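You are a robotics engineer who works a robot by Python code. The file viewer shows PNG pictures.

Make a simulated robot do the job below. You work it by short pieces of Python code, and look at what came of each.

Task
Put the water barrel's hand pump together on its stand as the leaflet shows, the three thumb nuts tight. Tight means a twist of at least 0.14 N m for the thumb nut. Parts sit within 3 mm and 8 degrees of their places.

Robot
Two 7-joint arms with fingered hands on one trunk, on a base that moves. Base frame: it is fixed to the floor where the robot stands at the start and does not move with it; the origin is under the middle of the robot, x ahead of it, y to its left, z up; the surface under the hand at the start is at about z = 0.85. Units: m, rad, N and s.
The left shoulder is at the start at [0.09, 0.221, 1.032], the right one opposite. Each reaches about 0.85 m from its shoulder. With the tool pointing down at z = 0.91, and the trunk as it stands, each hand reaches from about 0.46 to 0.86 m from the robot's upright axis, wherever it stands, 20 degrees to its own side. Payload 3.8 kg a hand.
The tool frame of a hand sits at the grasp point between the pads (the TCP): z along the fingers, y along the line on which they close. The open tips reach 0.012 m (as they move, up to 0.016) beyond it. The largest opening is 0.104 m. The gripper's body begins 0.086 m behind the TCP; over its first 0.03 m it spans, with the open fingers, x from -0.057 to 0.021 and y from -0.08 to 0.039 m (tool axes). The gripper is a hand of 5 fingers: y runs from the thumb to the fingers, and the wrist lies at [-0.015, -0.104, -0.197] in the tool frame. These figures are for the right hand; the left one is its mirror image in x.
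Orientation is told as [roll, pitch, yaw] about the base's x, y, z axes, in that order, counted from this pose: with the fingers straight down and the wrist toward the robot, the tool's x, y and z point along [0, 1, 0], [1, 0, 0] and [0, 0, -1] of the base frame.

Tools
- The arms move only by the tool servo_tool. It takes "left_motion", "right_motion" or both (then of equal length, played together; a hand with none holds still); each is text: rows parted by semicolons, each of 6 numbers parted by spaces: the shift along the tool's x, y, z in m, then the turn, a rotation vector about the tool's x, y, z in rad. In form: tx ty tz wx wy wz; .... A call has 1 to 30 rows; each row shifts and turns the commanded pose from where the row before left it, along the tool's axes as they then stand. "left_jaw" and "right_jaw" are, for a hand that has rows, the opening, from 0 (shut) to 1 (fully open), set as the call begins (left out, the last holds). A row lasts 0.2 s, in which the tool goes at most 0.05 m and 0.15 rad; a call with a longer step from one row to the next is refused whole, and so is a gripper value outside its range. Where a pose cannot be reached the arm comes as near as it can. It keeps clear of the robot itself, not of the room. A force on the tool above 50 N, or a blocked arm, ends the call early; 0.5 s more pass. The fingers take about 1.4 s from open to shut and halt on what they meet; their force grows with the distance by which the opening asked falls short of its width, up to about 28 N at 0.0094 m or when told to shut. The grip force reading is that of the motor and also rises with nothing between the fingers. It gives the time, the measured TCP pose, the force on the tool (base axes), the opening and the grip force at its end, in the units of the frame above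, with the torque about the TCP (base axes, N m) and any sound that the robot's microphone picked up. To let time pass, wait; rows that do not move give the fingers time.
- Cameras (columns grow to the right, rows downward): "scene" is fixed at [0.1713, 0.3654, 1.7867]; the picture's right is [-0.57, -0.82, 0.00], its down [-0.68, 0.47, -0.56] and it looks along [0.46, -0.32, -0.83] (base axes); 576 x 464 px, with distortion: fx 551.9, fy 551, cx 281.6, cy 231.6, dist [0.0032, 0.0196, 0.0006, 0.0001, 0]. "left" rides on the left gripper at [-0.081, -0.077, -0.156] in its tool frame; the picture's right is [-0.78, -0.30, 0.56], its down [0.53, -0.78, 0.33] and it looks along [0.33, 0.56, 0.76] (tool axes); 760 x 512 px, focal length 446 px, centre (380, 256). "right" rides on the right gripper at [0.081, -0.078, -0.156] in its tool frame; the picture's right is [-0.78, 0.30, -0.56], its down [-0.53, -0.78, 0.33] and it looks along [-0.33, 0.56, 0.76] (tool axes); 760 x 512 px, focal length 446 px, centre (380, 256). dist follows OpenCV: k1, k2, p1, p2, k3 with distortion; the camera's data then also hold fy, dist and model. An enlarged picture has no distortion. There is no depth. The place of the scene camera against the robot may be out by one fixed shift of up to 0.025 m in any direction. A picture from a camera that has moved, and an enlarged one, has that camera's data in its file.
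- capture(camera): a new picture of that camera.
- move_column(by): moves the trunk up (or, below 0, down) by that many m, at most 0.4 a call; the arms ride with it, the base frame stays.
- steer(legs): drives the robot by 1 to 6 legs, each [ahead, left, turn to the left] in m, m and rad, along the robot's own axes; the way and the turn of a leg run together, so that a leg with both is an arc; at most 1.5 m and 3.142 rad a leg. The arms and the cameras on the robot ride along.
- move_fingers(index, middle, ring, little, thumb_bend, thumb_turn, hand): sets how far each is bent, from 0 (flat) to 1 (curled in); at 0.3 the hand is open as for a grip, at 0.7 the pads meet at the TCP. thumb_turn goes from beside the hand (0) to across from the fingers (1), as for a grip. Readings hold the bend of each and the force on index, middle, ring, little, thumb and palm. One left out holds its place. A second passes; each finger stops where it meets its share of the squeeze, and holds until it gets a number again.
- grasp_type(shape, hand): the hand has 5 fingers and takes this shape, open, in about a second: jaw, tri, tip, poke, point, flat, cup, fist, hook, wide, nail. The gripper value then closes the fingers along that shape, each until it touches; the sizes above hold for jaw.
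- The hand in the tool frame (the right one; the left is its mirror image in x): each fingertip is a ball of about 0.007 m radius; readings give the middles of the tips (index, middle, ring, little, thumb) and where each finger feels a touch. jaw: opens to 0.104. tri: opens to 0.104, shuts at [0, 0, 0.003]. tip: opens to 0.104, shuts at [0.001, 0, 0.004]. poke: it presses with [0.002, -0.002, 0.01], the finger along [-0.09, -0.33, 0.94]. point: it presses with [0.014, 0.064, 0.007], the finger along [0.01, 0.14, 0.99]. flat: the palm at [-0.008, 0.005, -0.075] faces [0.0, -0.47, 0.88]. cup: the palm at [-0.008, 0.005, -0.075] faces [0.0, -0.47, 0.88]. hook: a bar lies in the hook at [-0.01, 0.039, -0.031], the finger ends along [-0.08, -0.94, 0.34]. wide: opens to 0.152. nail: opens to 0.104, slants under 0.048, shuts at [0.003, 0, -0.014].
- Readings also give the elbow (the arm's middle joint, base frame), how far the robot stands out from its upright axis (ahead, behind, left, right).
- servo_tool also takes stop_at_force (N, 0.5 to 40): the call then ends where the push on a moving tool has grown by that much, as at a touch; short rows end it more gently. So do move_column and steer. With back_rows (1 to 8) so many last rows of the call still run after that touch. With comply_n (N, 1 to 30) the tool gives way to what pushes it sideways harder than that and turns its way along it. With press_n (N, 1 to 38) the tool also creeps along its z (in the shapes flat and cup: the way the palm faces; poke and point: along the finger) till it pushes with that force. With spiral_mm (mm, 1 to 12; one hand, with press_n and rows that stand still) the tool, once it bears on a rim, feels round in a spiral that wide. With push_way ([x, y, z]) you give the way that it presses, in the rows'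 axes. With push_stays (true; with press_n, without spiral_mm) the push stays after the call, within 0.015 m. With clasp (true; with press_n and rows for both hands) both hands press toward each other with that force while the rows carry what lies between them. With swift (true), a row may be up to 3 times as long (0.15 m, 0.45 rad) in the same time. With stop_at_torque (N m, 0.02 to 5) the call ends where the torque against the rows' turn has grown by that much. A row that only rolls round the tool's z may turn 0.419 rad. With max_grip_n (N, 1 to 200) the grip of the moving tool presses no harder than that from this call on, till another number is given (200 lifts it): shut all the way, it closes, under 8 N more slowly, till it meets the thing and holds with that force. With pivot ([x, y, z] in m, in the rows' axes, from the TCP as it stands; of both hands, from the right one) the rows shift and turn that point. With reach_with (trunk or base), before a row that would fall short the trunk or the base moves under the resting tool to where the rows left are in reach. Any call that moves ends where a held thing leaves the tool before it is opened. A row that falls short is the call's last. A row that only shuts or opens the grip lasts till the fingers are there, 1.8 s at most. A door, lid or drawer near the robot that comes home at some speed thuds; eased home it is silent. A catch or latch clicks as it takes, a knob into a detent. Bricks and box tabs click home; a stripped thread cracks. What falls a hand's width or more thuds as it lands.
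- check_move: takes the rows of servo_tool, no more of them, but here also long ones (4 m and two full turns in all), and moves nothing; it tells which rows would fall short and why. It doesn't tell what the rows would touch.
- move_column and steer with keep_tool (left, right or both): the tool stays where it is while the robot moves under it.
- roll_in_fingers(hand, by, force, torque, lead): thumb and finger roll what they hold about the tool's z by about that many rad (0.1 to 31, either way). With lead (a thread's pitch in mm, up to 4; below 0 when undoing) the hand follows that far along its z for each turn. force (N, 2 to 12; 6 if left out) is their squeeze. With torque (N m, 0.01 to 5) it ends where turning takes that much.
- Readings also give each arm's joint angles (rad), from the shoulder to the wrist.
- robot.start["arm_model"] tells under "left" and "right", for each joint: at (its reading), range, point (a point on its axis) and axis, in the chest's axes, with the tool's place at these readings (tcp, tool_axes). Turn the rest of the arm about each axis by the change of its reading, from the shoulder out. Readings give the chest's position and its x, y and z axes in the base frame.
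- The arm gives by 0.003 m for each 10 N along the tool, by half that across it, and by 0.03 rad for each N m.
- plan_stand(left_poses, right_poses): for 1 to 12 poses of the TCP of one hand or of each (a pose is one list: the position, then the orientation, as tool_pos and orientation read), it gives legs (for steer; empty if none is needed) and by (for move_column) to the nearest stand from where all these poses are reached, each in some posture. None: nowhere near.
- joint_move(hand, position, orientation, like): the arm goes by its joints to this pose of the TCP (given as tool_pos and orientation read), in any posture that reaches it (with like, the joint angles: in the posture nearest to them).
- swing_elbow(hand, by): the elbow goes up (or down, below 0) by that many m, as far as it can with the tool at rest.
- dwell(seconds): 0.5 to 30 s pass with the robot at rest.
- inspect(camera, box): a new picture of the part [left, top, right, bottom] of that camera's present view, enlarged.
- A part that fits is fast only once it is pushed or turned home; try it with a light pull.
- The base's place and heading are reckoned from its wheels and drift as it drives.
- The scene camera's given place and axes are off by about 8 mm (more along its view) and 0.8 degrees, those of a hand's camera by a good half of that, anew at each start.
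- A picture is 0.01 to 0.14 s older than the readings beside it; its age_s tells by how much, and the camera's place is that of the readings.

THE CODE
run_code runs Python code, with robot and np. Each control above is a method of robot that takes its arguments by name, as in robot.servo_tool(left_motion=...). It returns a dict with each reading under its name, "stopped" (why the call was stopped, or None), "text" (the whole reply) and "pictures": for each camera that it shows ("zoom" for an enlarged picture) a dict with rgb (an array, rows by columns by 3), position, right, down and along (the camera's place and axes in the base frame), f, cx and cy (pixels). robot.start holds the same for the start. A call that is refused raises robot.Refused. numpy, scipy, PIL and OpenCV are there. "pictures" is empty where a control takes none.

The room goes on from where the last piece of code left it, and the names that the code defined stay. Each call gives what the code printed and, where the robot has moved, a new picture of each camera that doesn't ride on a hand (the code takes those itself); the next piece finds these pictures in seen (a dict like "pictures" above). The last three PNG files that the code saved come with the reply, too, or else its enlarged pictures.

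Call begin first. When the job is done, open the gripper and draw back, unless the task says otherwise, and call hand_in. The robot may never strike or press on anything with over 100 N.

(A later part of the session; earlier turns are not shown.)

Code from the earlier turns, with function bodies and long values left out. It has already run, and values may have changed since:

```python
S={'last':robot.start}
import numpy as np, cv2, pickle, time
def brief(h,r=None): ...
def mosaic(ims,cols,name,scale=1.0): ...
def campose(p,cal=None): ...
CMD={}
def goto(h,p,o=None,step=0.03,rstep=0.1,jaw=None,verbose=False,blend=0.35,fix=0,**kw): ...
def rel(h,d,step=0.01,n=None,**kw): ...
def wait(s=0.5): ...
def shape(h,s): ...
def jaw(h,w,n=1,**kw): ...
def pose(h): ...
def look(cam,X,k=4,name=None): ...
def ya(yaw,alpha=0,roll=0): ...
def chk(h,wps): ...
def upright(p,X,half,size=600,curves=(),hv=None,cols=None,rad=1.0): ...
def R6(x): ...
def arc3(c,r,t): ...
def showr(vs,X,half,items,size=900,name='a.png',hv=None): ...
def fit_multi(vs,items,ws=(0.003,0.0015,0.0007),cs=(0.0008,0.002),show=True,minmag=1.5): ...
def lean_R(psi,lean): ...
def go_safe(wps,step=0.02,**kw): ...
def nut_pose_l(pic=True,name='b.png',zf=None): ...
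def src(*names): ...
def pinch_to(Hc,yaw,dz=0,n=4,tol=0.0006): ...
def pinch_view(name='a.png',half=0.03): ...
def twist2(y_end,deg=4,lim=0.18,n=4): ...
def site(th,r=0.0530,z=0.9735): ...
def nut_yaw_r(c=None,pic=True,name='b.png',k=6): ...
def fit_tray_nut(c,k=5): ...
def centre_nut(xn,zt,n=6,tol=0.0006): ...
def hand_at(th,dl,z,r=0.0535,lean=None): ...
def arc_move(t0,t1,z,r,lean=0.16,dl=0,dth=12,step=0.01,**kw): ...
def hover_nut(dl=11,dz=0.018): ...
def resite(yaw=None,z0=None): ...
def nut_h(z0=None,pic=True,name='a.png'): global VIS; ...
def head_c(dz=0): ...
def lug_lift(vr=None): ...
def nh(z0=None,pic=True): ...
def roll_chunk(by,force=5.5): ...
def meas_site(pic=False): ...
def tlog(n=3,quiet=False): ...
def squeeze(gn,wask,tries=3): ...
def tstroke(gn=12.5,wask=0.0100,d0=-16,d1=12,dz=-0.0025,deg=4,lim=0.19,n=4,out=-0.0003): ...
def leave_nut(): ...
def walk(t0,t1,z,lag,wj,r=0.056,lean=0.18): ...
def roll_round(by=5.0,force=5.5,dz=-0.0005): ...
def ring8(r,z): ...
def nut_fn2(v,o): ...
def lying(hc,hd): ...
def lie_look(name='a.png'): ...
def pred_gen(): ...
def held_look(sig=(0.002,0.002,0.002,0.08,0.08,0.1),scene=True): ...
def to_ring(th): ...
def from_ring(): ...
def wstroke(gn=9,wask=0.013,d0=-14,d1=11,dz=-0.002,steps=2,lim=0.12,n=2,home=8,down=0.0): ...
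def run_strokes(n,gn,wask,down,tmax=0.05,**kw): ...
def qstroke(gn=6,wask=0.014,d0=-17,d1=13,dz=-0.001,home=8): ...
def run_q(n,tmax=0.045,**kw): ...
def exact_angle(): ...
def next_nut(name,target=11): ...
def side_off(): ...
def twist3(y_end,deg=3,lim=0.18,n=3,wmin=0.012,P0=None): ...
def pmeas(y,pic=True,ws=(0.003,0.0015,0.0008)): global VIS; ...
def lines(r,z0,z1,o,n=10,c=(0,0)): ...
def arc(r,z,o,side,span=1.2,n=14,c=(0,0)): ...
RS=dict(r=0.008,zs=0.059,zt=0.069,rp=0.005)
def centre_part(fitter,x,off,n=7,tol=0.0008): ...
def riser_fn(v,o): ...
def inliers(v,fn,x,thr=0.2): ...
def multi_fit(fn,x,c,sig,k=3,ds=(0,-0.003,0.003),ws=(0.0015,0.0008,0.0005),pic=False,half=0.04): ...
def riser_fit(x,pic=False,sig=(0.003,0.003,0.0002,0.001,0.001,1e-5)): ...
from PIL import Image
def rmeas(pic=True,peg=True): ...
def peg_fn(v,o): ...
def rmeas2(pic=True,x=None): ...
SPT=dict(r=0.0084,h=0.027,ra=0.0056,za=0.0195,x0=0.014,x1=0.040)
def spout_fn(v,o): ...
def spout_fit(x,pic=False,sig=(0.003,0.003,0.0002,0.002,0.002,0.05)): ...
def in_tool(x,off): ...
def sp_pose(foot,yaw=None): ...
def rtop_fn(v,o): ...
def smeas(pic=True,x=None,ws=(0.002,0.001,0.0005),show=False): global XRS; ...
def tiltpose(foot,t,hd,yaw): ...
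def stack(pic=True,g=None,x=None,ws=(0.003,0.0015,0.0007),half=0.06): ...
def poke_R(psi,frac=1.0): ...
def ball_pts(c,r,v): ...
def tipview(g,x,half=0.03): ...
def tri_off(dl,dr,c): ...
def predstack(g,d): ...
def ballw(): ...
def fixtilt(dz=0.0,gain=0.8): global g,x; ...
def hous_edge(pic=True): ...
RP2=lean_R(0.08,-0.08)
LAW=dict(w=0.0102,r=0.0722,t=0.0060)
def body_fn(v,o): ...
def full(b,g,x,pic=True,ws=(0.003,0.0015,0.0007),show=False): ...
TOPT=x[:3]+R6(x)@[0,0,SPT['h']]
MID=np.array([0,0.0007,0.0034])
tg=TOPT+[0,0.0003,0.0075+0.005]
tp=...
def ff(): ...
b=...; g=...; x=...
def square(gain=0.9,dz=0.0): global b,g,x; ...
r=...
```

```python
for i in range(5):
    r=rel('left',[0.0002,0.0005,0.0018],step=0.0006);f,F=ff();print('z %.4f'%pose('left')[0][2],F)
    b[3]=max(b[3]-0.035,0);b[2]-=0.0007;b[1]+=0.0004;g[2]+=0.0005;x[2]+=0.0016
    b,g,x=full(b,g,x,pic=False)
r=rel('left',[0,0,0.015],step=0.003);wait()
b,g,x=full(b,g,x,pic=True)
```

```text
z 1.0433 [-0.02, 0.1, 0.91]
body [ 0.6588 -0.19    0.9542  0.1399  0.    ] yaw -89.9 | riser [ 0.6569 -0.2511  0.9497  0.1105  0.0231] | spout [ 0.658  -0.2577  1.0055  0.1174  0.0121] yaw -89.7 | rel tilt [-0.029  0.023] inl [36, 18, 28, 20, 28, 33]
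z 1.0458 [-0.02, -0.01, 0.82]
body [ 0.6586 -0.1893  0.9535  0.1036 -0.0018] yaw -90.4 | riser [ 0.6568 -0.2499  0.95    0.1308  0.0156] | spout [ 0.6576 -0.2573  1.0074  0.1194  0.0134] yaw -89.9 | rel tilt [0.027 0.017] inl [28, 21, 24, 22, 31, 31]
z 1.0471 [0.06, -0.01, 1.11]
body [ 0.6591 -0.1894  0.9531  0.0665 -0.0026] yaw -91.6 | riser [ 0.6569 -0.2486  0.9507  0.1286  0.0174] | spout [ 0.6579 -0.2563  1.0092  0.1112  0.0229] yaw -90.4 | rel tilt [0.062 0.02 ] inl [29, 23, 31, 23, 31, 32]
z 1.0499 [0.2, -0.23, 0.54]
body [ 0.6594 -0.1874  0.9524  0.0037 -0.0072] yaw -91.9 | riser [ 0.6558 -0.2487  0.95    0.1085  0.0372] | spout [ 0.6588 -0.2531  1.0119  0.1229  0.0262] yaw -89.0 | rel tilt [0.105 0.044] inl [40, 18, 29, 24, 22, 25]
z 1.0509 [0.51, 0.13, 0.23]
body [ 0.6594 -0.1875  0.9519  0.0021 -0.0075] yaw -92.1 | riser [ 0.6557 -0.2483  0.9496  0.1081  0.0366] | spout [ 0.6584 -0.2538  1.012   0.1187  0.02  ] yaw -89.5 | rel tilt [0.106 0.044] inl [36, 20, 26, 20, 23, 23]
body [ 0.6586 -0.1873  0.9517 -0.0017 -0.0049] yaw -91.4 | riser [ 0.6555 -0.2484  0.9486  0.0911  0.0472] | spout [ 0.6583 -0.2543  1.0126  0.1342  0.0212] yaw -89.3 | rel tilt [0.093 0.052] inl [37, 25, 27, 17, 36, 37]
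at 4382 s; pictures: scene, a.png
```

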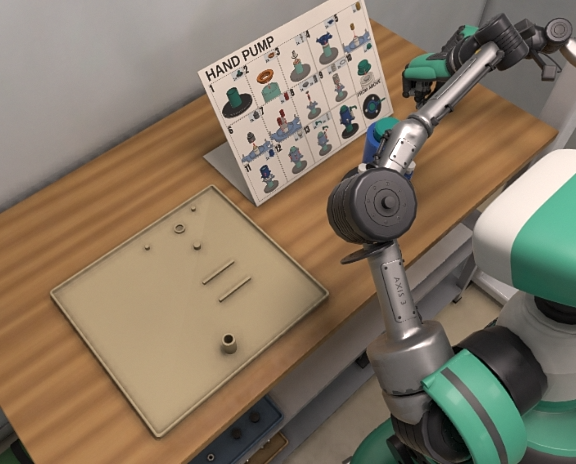

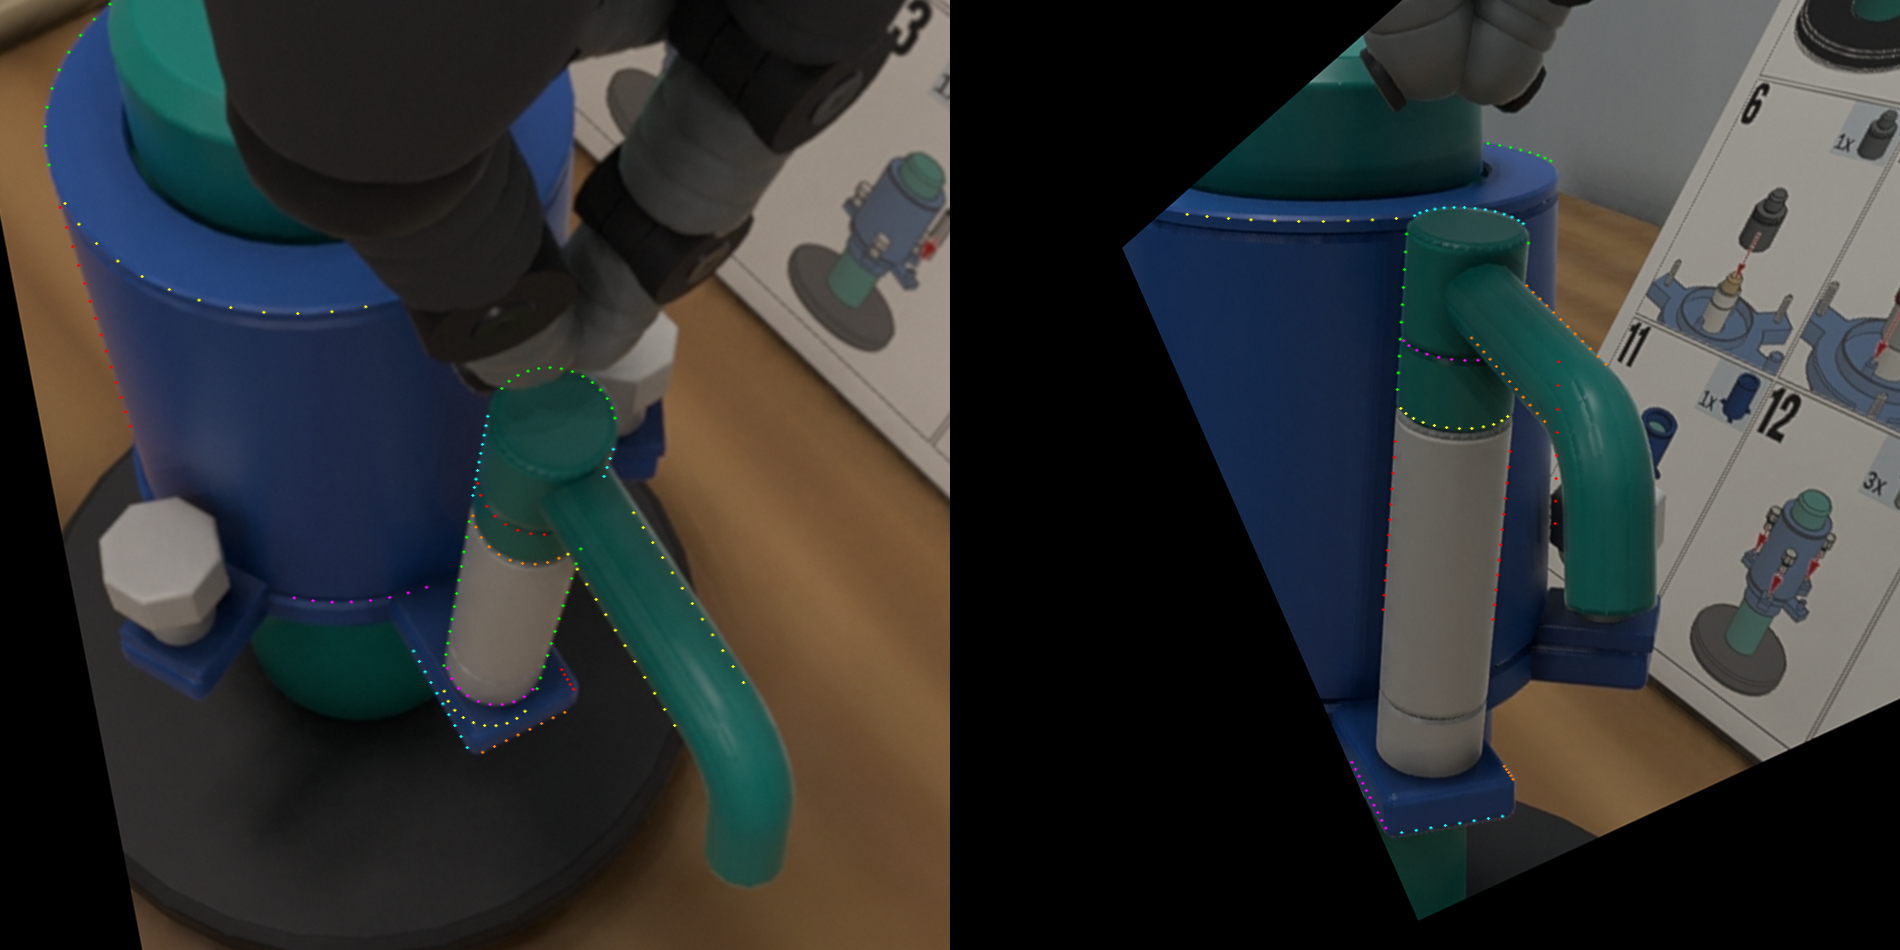

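```python
GT=tiltpose(np.array([0.6568,-0.2468,0.9519]),0.142,np.radians(-84),0);XT=x.copy();XBD=b.copy()
THA=np.degrees(b[5])+180;NA=np.r_[b[:2]+0.053*np.array([np.cos(b[5]+np.pi),np.sin(b[5]+np.pi)]),0.9790];print(THA,NA)
RA2=lean_R(np.radians(THA-90-6),0.16);p,R=CMD['left']
w=[(p*[1,1,0]+[0,0,1.105],R),(NA*[1,1,0]+[0,0.02,1.105],lean_R(-0.1,0.1)),(NA+[0,0.012,0.045],RA2),(NA+[0,0.003,0.0075+0.010]-RA2@MID,RA2)]
ok=go_safe(w[:2],step=0.012);ok=ok and go_safe(w[2:],step=0.005,stop_at_force=1.5);wait();print(ok,brief('left'))
for ps in (50,65,80):
    RR2=ya(np.radians(ps));p,R=CMD['right']
    print(ps,chk('right',[(p+[-0.02,0,0.05],R),([0.69,-0.34,1.10],RR2),([0.657,-0.259,1.08],RR2),([0.657,-0.247,1.04],RR2)]))
Image.fromarray(robot.capture(camera='left')['pictures']['left']['rgb']).save('a.png')
v=look('left',NA,5);a=np.linspace(0,2*np.pi,24,endpoint=False);Image.fromarray(upright(v,NA,0.025,700,[NA+0.0098*np.c_[np.cos(a),np.sin(a),0*a]])).save('b.png')
```

```text
88.5601466695299 [ 0.66   -0.1343  0.979 ]
True left pos [ 0.6625 -0.1325  1.0004] rpy [-0.159  0.002 -0.128] F [0.7, -0.3, 0.0] T [-0.04, 0.04, -0.03] w 0.0000 grip 15.3 ff [0.1, 0.1, 0.0, 0.1, 0.0, 0.1] stop=None
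50 every row is in reach
65 every row is in reach
80 every row is in reach
at 4393 s; pictures: scene, a.png, b.png
```

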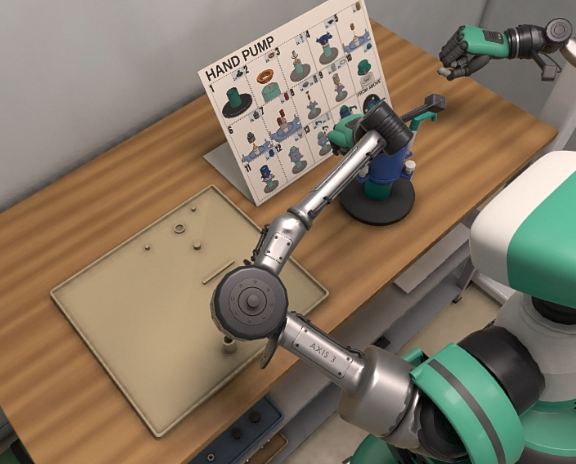

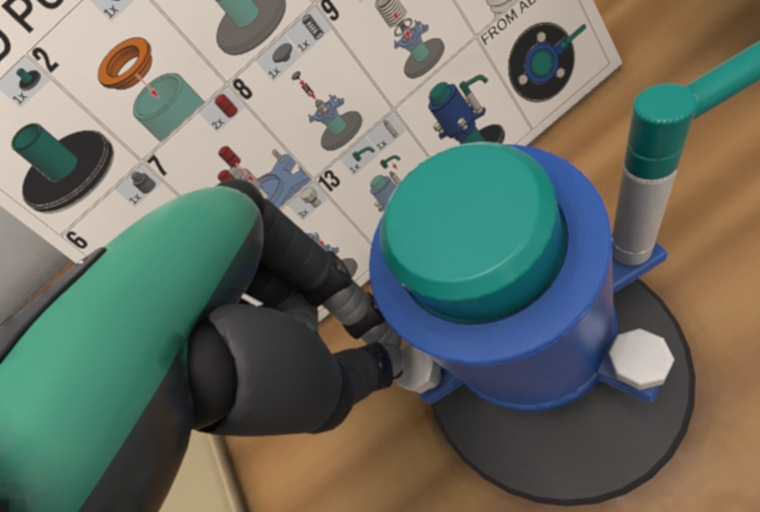

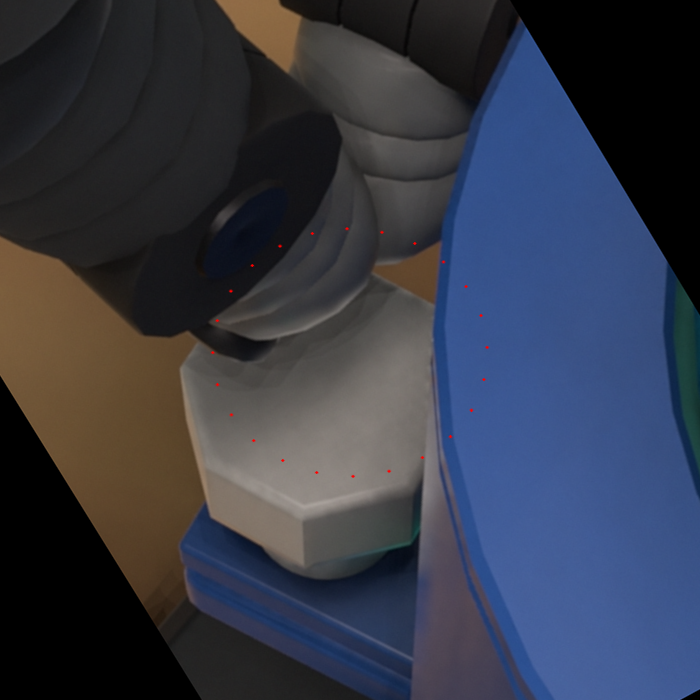

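```python
NA=np.array([0.657,-0.1344,0.9790])
goto('left',NA+[0,0.001,0.0075+0.005]-RA2@MID,RA2,step=0.003,stop_at_force=1.2);wait();print(brief('left'))
RR2=ya(np.radians(68));p,R=CMD['right']
r=goto('right',p+[-0.025,0,0.05],R,step=0.015,stop_at_force=3);print(r['stopped'])
r=goto('right',[0.69,-0.35,1.105],RR2,step=0.015,rstep=0.08,stop_at_force=3);print(r['stopped'])
shape('right','tip');jaw('right',0.0,max_grip_n=15);r=wait(1.0);print(brief('right'),r['right_fingertips'][0],r['right_fingertips'][4]);print(brief('left'))
r=goto('right',[0.660,-0.268,1.085],RR2,step=0.008,stop_at_force=2);wait();print(r['stopped'],brief('right'),brief('left'))
Image.fromarray(np.hstack([robot.capture(camera=c)['pictures'][c]['rgb'] for c in ('left','right')])).save('a.png')
```

```text
left pos [ 0.6574 -0.1329  0.9959] rpy [-0.159  0.002 -0.128] F [-0.1, 0.2, -1.1] T [-0.02, -0.01, 0.0] w 0.0000 grip 15.3 ff [0.0, 0.1, 0.0, 0.0, 0.0, 0.0] stop=None
None
None
right pos [ 0.6906 -0.3526  1.1076] rpy [-0.001  0.     1.182] F [0.6, 0.8, -0.2] T [0.0, 0.0, -0.03] w 0.0000 grip 15.6 ff [0.0, 0.0, 0.0, 0.1, 0.0, 0.0] stop=None [0.0024, 0.0023, 0.0038] [-0.0021, -0.0056, 0.0033]
left pos [ 0.6571 -0.1343  0.9955] rpy [-0.159  0.002 -0.128] F [-0.4, 0.0, 0.0] T [0.01, 0.0, -0.01] w 0.0000 grip 14.5 ff [0.0, 0.0, 0.0, 0.1, 0.0, 0.1] stop=None
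None right pos [ 0.66   -0.2689  1.0844] rpy [0.    0.    1.182] F [0.2, 0.6, -0.3] T [0.02, 0.0, 0.04] w 0.0000 grip 15.4 ff [0.1, 0.0, 0.0, 0.0, 0.1, 0.0] stop=None left pos [ 0.6571 -0.1343  0.9955] rpy [-0.159  0.002 -0.128] F [-0.2, 0.5, -0.1] T [-0.01, -0.01, 0.01] w 0.0000 grip 15.1 ff [0.0, 0.0, 0.0, 0.0, 0.1, 0.1] stop=None
at 4412 s; pictures: scene, a.png
```

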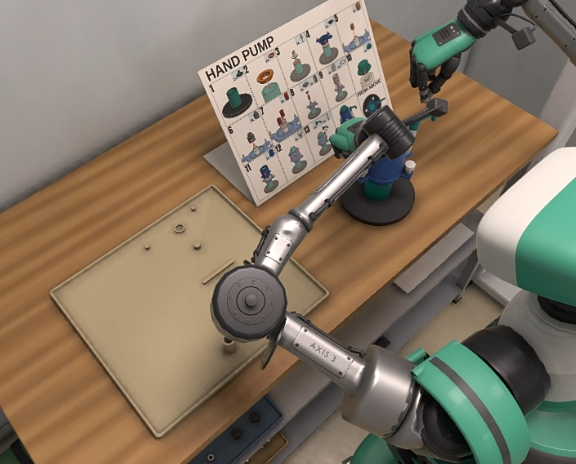

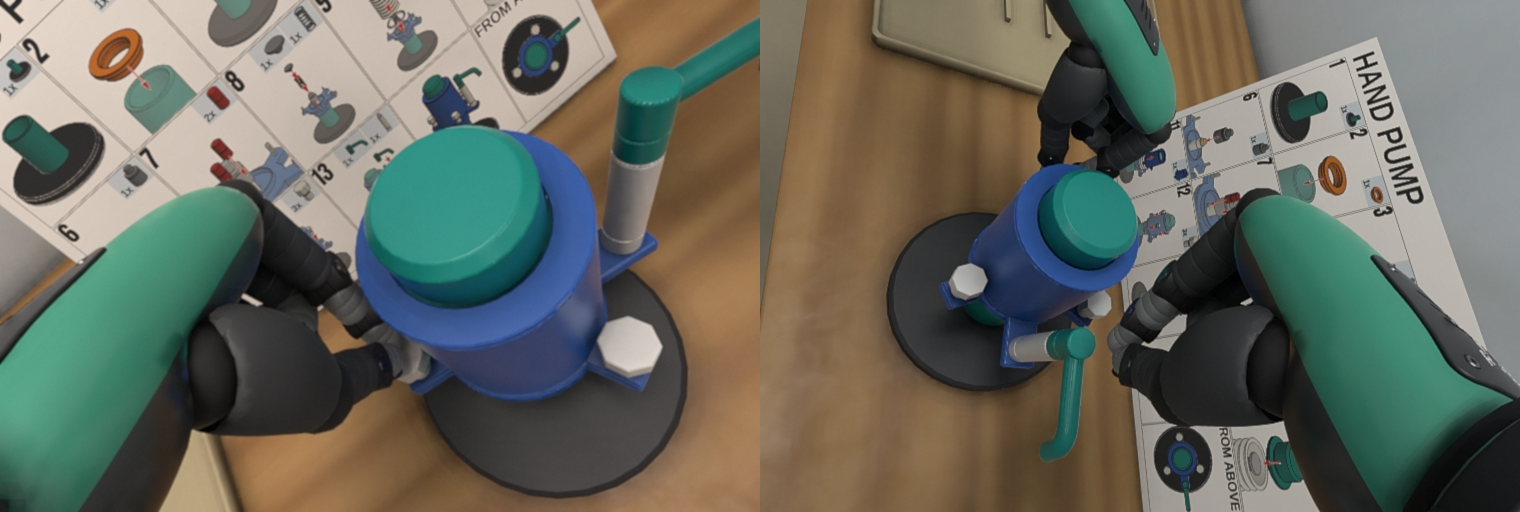

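```python
def body2_fn(v,o):
    az=np.arctan2(o[1],o[0]);out=[('sil',lines(0.0403,0.032,0.076,o,10))]
    out.append(('top',arc3([0,0,0.083],0.0400,az+np.r_[np.linspace(-2.0,-1.45,7),np.linspace(1.45,2.0,7)])))
    out.append(('topn',arc3([0,0,0.0827],0.0399,az+np.linspace(-1.1,1.1,16))))
    a=az+np.linspace(-1.0,1.0,30);k=np.ones(30,bool)
    for c_,w_ in ((0,0.35),(np.pi/3,0.4),(-np.pi/3,0.4),(np.pi,0.4)): k&=np.abs((a-c_+np.pi)%(2*np.pi)-np.pi)>w_
    out.append(('bot',arc3([0,0,0.0],0.0405,a[k])))
    w,r,t=LAW['w'],LAW['r'],LAW['t'];s=np.sign(o[1]);xs=np.linspace(0.048,r-0.002,10);ys=np.linspace(-w+0.002,w-0.002,8)
    out.append(('la',(np.c_[xs,0*xs+s*w,0*xs-t],np.tile([1.,0,0],(10,1)))));out.append(('lae',(np.c_[0*ys+r,ys,0*ys-(t if o[0]>r else 0.0003)],np.tile([0,1.,0],(8,1)))))
    return out
def ris2_fn(v,o): return [('body',lines(RS['r'],0.004,RS['zs']-0.002,o,12)),('foot',arc(RS['r']-0.0002,0.0003,o,'near',1.1,10)),('groove',arc(RS['r'],0.0108,o,'near',1.1,10)),('sh',arc(RS['r']-0.0002,0.0597,o,'near',1.1,10))]
S['dv2']=[np.zeros(6),np.zeros(6)]
def full2(b,g,x,pic=True,ws=(0.003,0.0015,0.0007),show=False):
    c=np.array([0.657,-0.222,1.0]);vl=look('left',c,1.5);vr=look('right',c+[0,-0.01,0],1.8);vl['dv']=S['dv2'][0].copy();vr['dv']=S['dv2'][1].copy()
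    b,g,x=fit_multi([vl,vr],[(body2_fn,b.copy(),(0.002,0.002,0.001,0.03,0.03,0.04)),(ris2_fn,g.copy(),(0.002,0.002,0.001,0.05,0.05,1e-5)),(spout_fn,x.copy(),(0.003,0.003,0.002,0.05,0.05,0.05))],ws=ws,show=show,cs=(0.0015,0.002))
    print('body',np.round(b[:5],4),'yaw %.1f'%np.degrees(b[5]),'| riser',np.round(g[:5],4),'| spout',np.round(x[:5],4),'yaw %.1f'%np.degrees(x[5]),'| rel tilt',np.round(g[3:5]-b[3:5],3),'inl',[int(inliers(v,f,y)) for f,y in ((body2_fn,b),(ris2_fn,g),(spout_fn,x)) for v in (vl,vr)])
    if pic: showr([vl,vr],c+[0,-0.008,0],0.075,[(body2_fn,b),(ris2_fn,g),(spout_fn,x)],950)
    S['vl'],S['vr']=vl,vr
    return b,g,x
b=XBD.copy();b[:3]=[0.657,-0.1865,0.951];g=GT.copy();g[:2]+=[-0.001,0.0005];x=XT.copy();x[:2]+=[-0.001,0]
b,g,x=full2(b,g,x,ws=(0.004,0.002,0.001,0.0007),show=True)
```

```text
l 0 sil:0.12(18) top:0.05(13) topn:0.15(15) bot:0.69(3) la:0.35(10) lae:0.26(6)
l 1 body:0.15(24) foot:0.09(10) groove:0.57(9) sh:0.07(10)
l 2 body:0.12(16) foot:0.16(12) groove:0.35(9) top:0.02(13) arm:0.14(15)
r 0 sil:0.12(17) top:0.06(9) topn:0.07(16) bot:0.10(7) la:0.20(10) lae:0.12(8)
r 1 body:0.09(23) foot:0.19(10) groove:0.28(8) sh:0.04(10)
r 2 body:0.10(12) foot:0.08(12) groove:0.38(9) top:0.06(14) arm:0.08(24)
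left dv [-0.2 -0.5 -2.1  0.8  1.4 -0.7]
right dv [-1.2  0.2 -0.1  1.2 -0.4  0.6]
body [ 0.6584 -0.1862  0.9505  0.0033  0.0019] yaw -91.3 | riser [ 0.657  -0.2459  0.9521  0.1287  0.0342] | spout [ 0.6587 -0.2534  1.0116  0.1326  0.0302] yaw -89.3 | rel tilt [0.125 0.032] inl [42, 46, 32, 33, 44, 54]
at 4415 s; pictures: a.png
```

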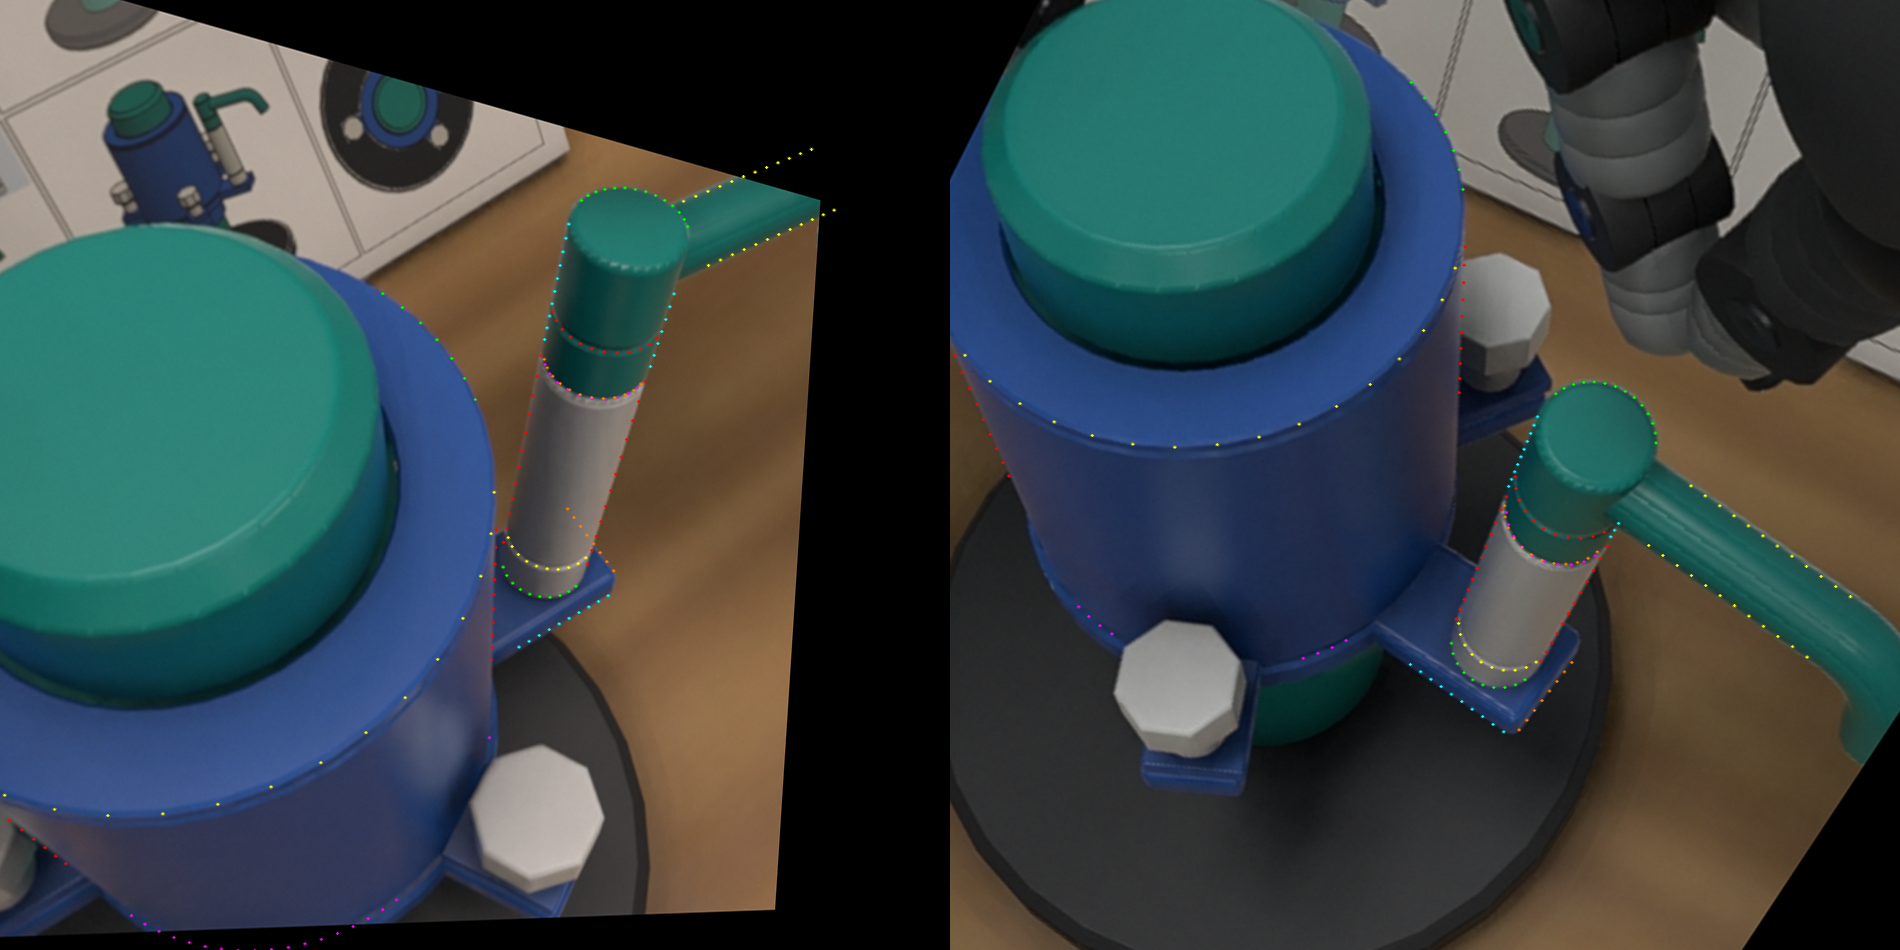

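```python
def ff2():
    r=wait(0.8);return np.array(r['left_mean force']),np.array(r['right_mean force'])
r=rel('left',[0,0,-0.003],step=0.001,stop_at_force=1.2);print(r['stopped'],ff2())
for i in range(6):
    r=rel('left',[0,0,-0.001],step=0.0005,stop_at_force=1.2);FL,FR=ff2();print('z %.4f'%pose('left')[0][2],FL,r['stopped'])
    b,g,x=full2(b,g,x,pic=False,ws=(0.002,0.001,0.0007))
    if FL[2]>0.7 or b[3]<-0.008: break
v=look('left',NA,5);Image.fromarray(upright(v,NA,0.025,700)).save('b.png')
```

```text
None (array([0.23, 0.52, 0.23]), array([ 0.01,  0.03, -0.17]))
z 0.9915 [ 0.29 -0.08 -0.01] None
body [ 0.6585 -0.186   0.9507  0.0049  0.0009] yaw -91.4 | riser [ 0.6571 -0.2457  0.9521  0.1315  0.0324] | spout [ 0.6586 -0.2533  1.0118  0.1399  0.0289] yaw -89.2 | rel tilt [0.127 0.032] inl [39, 48, 31, 37, 45, 51]
z 0.9910 [-0.08  0.   -0.1 ] None
body [ 0.6586 -0.1859  0.9507  0.0044  0.0005] yaw -91.4 | riser [ 0.6571 -0.2458  0.9523  0.1262  0.0314] | spout [ 0.6587 -0.2531  1.0117  0.1396  0.0321] yaw -89.2 | rel tilt [0.122 0.031] inl [40, 47, 26, 40, 46, 49]
z 0.9900 [-0.34 -0.31  0.07] None
body [ 0.6588 -0.1856  0.9506  0.0025  0.0004] yaw -91.4 | riser [ 0.6574 -0.2453  0.952   0.1306  0.0344] | spout [ 0.6591 -0.2528  1.0116  0.1384  0.0316] yaw -89.2 | rel tilt [0.128 0.034] inl [43, 48, 32, 36, 47, 53]
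z 0.9897 [0.44 0.03 1.17] stopped in row 2 (left hand): the force on the tool changed by as much as was asked; the commanded pose now lies on the row's line, as far along as the tool got
body [ 0.6587 -0.1857  0.9505  0.0009  0.0007] yaw -91.5 | riser [ 0.6572 -0.2455  0.9522  0.1274  0.0342] | spout [ 0.659  -0.2529  1.0116  0.1389  0.0346] yaw -88.9 | rel tilt [0.127 0.033] inl [47, 47, 26, 38, 49, 50]
at 4436 s; pictures: scene, b.png
```

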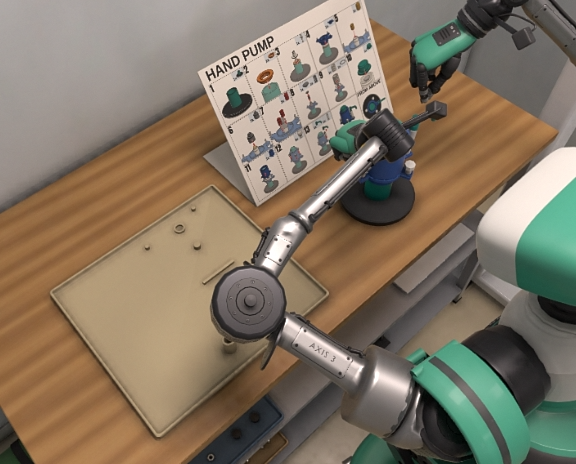

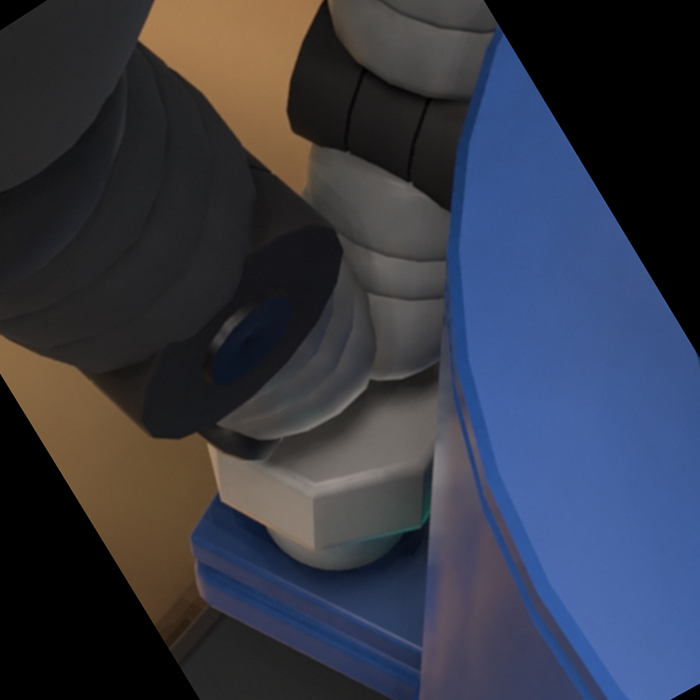

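```python
MIDR=np.array([0,-0.0008,0.0035])
def rerr(dz):
    p,R=pose('right');v=S['vr'];o0=np.array(v['position']);o1=campose(v)[0]
    tp=x[:3]+R6(x)@[0,0,SPT['h']];return tp+[0,0,0.0075+dz]-(p+R@MIDR+(o1-o0)),tp
e,tp=rerr(0.012);print(e,campose(S['vr'])[0]-S['vr']['position'])
r=rel('right',e,step=0.004,stop_at_force=1.5);wait()
for i in range(5):
    b,g,x=full2(b,g,x,pic=False,ws=(0.002,0.001,0.0007));e,tp=rerr(0.005);print(np.round(e*1000,1))
    if (np.linalg.norm(e[:2])<0.001 and abs(e[2])<0.002) or i==4: break
    rel('right',e*[0.8,0.8,0.9],step=0.002,stop_at_force=1.5);wait()
print(ff2())
mosaic([upright(look(cn,tp,4),tp,0.025,800) for cn in ('left','right')],2,'b.png')
```

```text
[ 0.0026  0.0095 -0.029 ] [-0.0017  0.0015  0.0064]
body [ 0.6584 -0.1858  0.9505  0.0021  0.0025] yaw -91.4 | riser [ 0.6569 -0.2456  0.9523  0.1291  0.0348] | spout [ 0.6587 -0.2531  1.0116  0.1332  0.0312] yaw -89.0 | rel tilt [0.127 0.032] inl [47, 46, 29, 39, 39, 46]
[-2.2 -1.8 -7.4]
body [ 0.6578 -0.1858  0.9505  0.0046  0.0035] yaw -91.2 | riser [ 0.6564 -0.2456  0.9522  0.1349  0.0332] | spout [ 0.6583 -0.2535  1.0114  0.1383  0.0278] yaw -88.9 | rel tilt [0.13 0.03] inl [43, 47, 27, 43, 36, 47]
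[-1.3  0.5 -3.2]
body [ 0.658  -0.1858  0.9506  0.0074  0.0046] yaw -91.3 | riser [ 0.6566 -0.2455  0.9521  0.1356  0.0254] | spout [ 0.6581 -0.2535  1.011   0.1333  0.0144] yaw -89.0 | rel tilt [0.128 0.021] inl [45, 50, 27, 39, 32, 51]
[ 0.1  0.2 -3. ]
body [ 0.6579 -0.1858  0.9508  0.0104  0.0044] yaw -91.4 | riser [ 0.6565 -0.2455  0.9519  0.1341  0.0307] | spout [ 0.6582 -0.2535  1.011   0.1342  0.0205] yaw -89.0 | rel tilt [0.124 0.026] inl [42, 50, 31, 41, 33, 49]
[-0.   0.1 -3. ]
body [ 0.6579 -0.186   0.9508  0.0147  0.0054] yaw -91.4 | riser [ 0.6565 -0.2459  0.9518  0.1315  0.032 ] | spout [ 0.6583 -0.2537  1.0109  0.1324  0.016 ] yaw -88.9 | rel tilt [0.117 0.027] inl [40, 48, 28, 40, 33, 50]
[-0.3 -0.1 -2.6]
(array([ 0.25, -0.11,  0.75]), array([ 0.12, -0.17,  1.94]))
at 4462 s; pictures: scene, b.png
```

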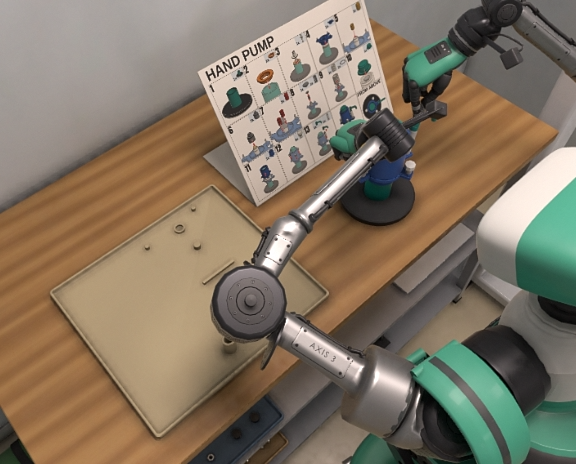

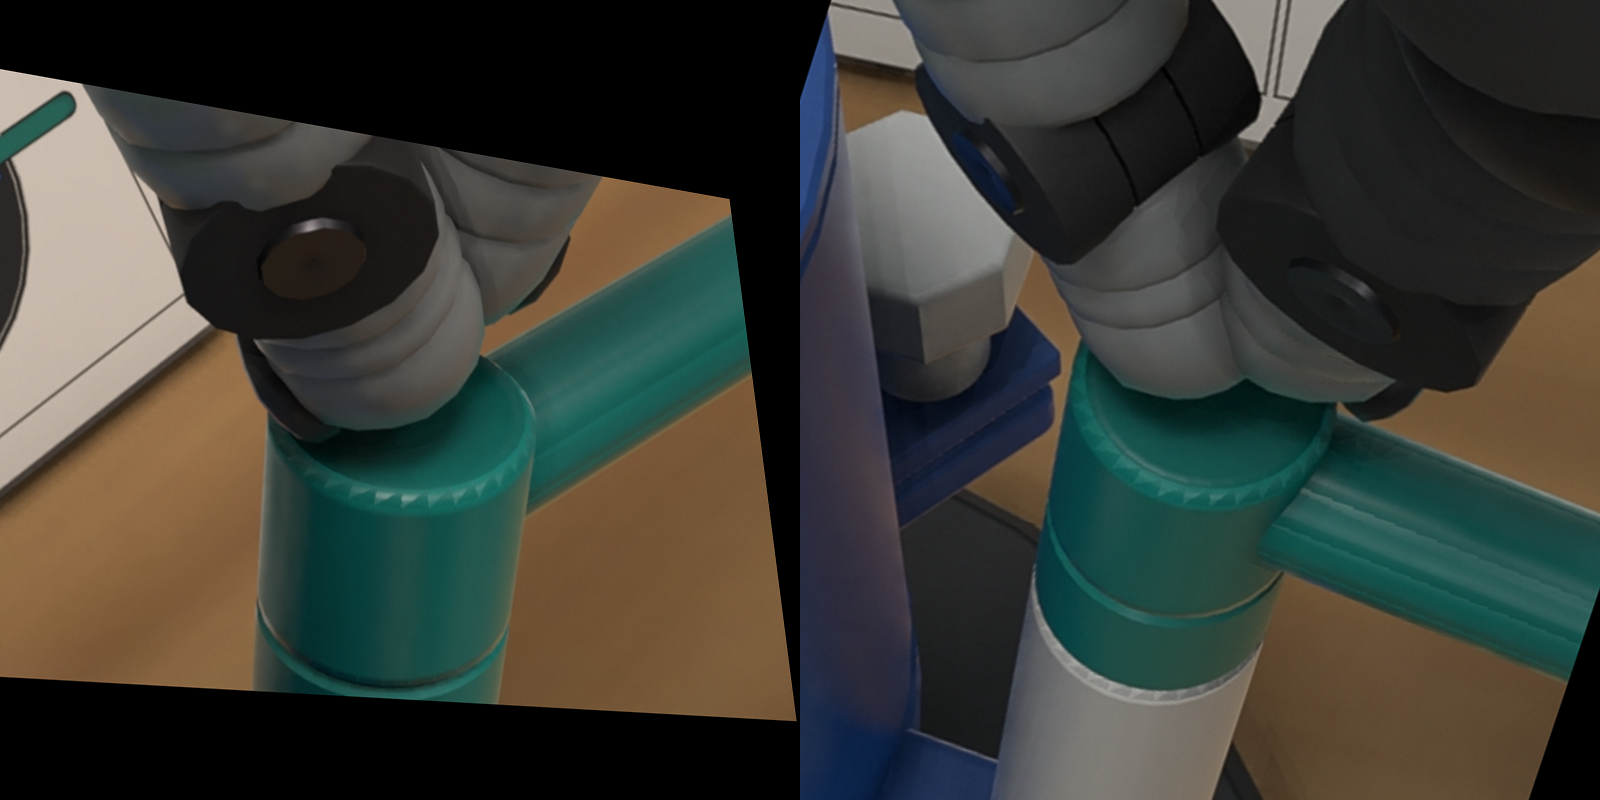

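```python
def square2(gain=0.9,dz=0.0,lim=0.006):
    global b,g,x
    t=0.6*g[3:5]+0.4*x[3:5]-b[3:5];d=np.array([-t[1]*0.088*gain,t[0]*0.088*gain,0]);m=np.linalg.norm(d)
    if m>lim: d*=lim/m
    d[2]=dz
    r=rel('right',d,step=0.0008,stop_at_force=4);FL,FR=ff2();print('z %.4f'%pose('right')[0][2],np.round(d*1000,1),'FL',FL,'FR',FR,r['stopped'])
    dt=np.array([-d[1],d[0]])/0.088;g[3:5]+=dt;x[3:5]+=dt;x[:2]+=d[:2]*0.68;g[2]=max(g[2]-0.008*np.linalg.norm(dt),0.9506)
    b,g,x=full2(b,g,x,pic=True);return FR,r
FR,r=square2(dz=-0.0003,lim=0.005)
tp=x[:3]+R6(x)@[0,0,SPT['h']];mosaic([upright(look(cn,tp,4),tp,0.025,800) for cn in ('left','right')],2,'b.png')
```

```text
z 1.0511 [-0.9  4.9 -0.3] FL [ 0.15  0.14 -0.28] FR [-0.1   0.07  0.07] None
body [ 0.6579 -0.1859  0.9504  0.0036  0.0033] yaw -91.6 | riser [ 0.6562 -0.2457  0.952   0.1332  0.0348] | spout [ 0.6582 -0.2535  1.0113  0.1386  0.0078] yaw -88.6 | rel tilt [0.13  0.031] inl [45, 45, 28, 39, 32, 49]
at 4470 s; pictures: scene, a.png, b.png
```

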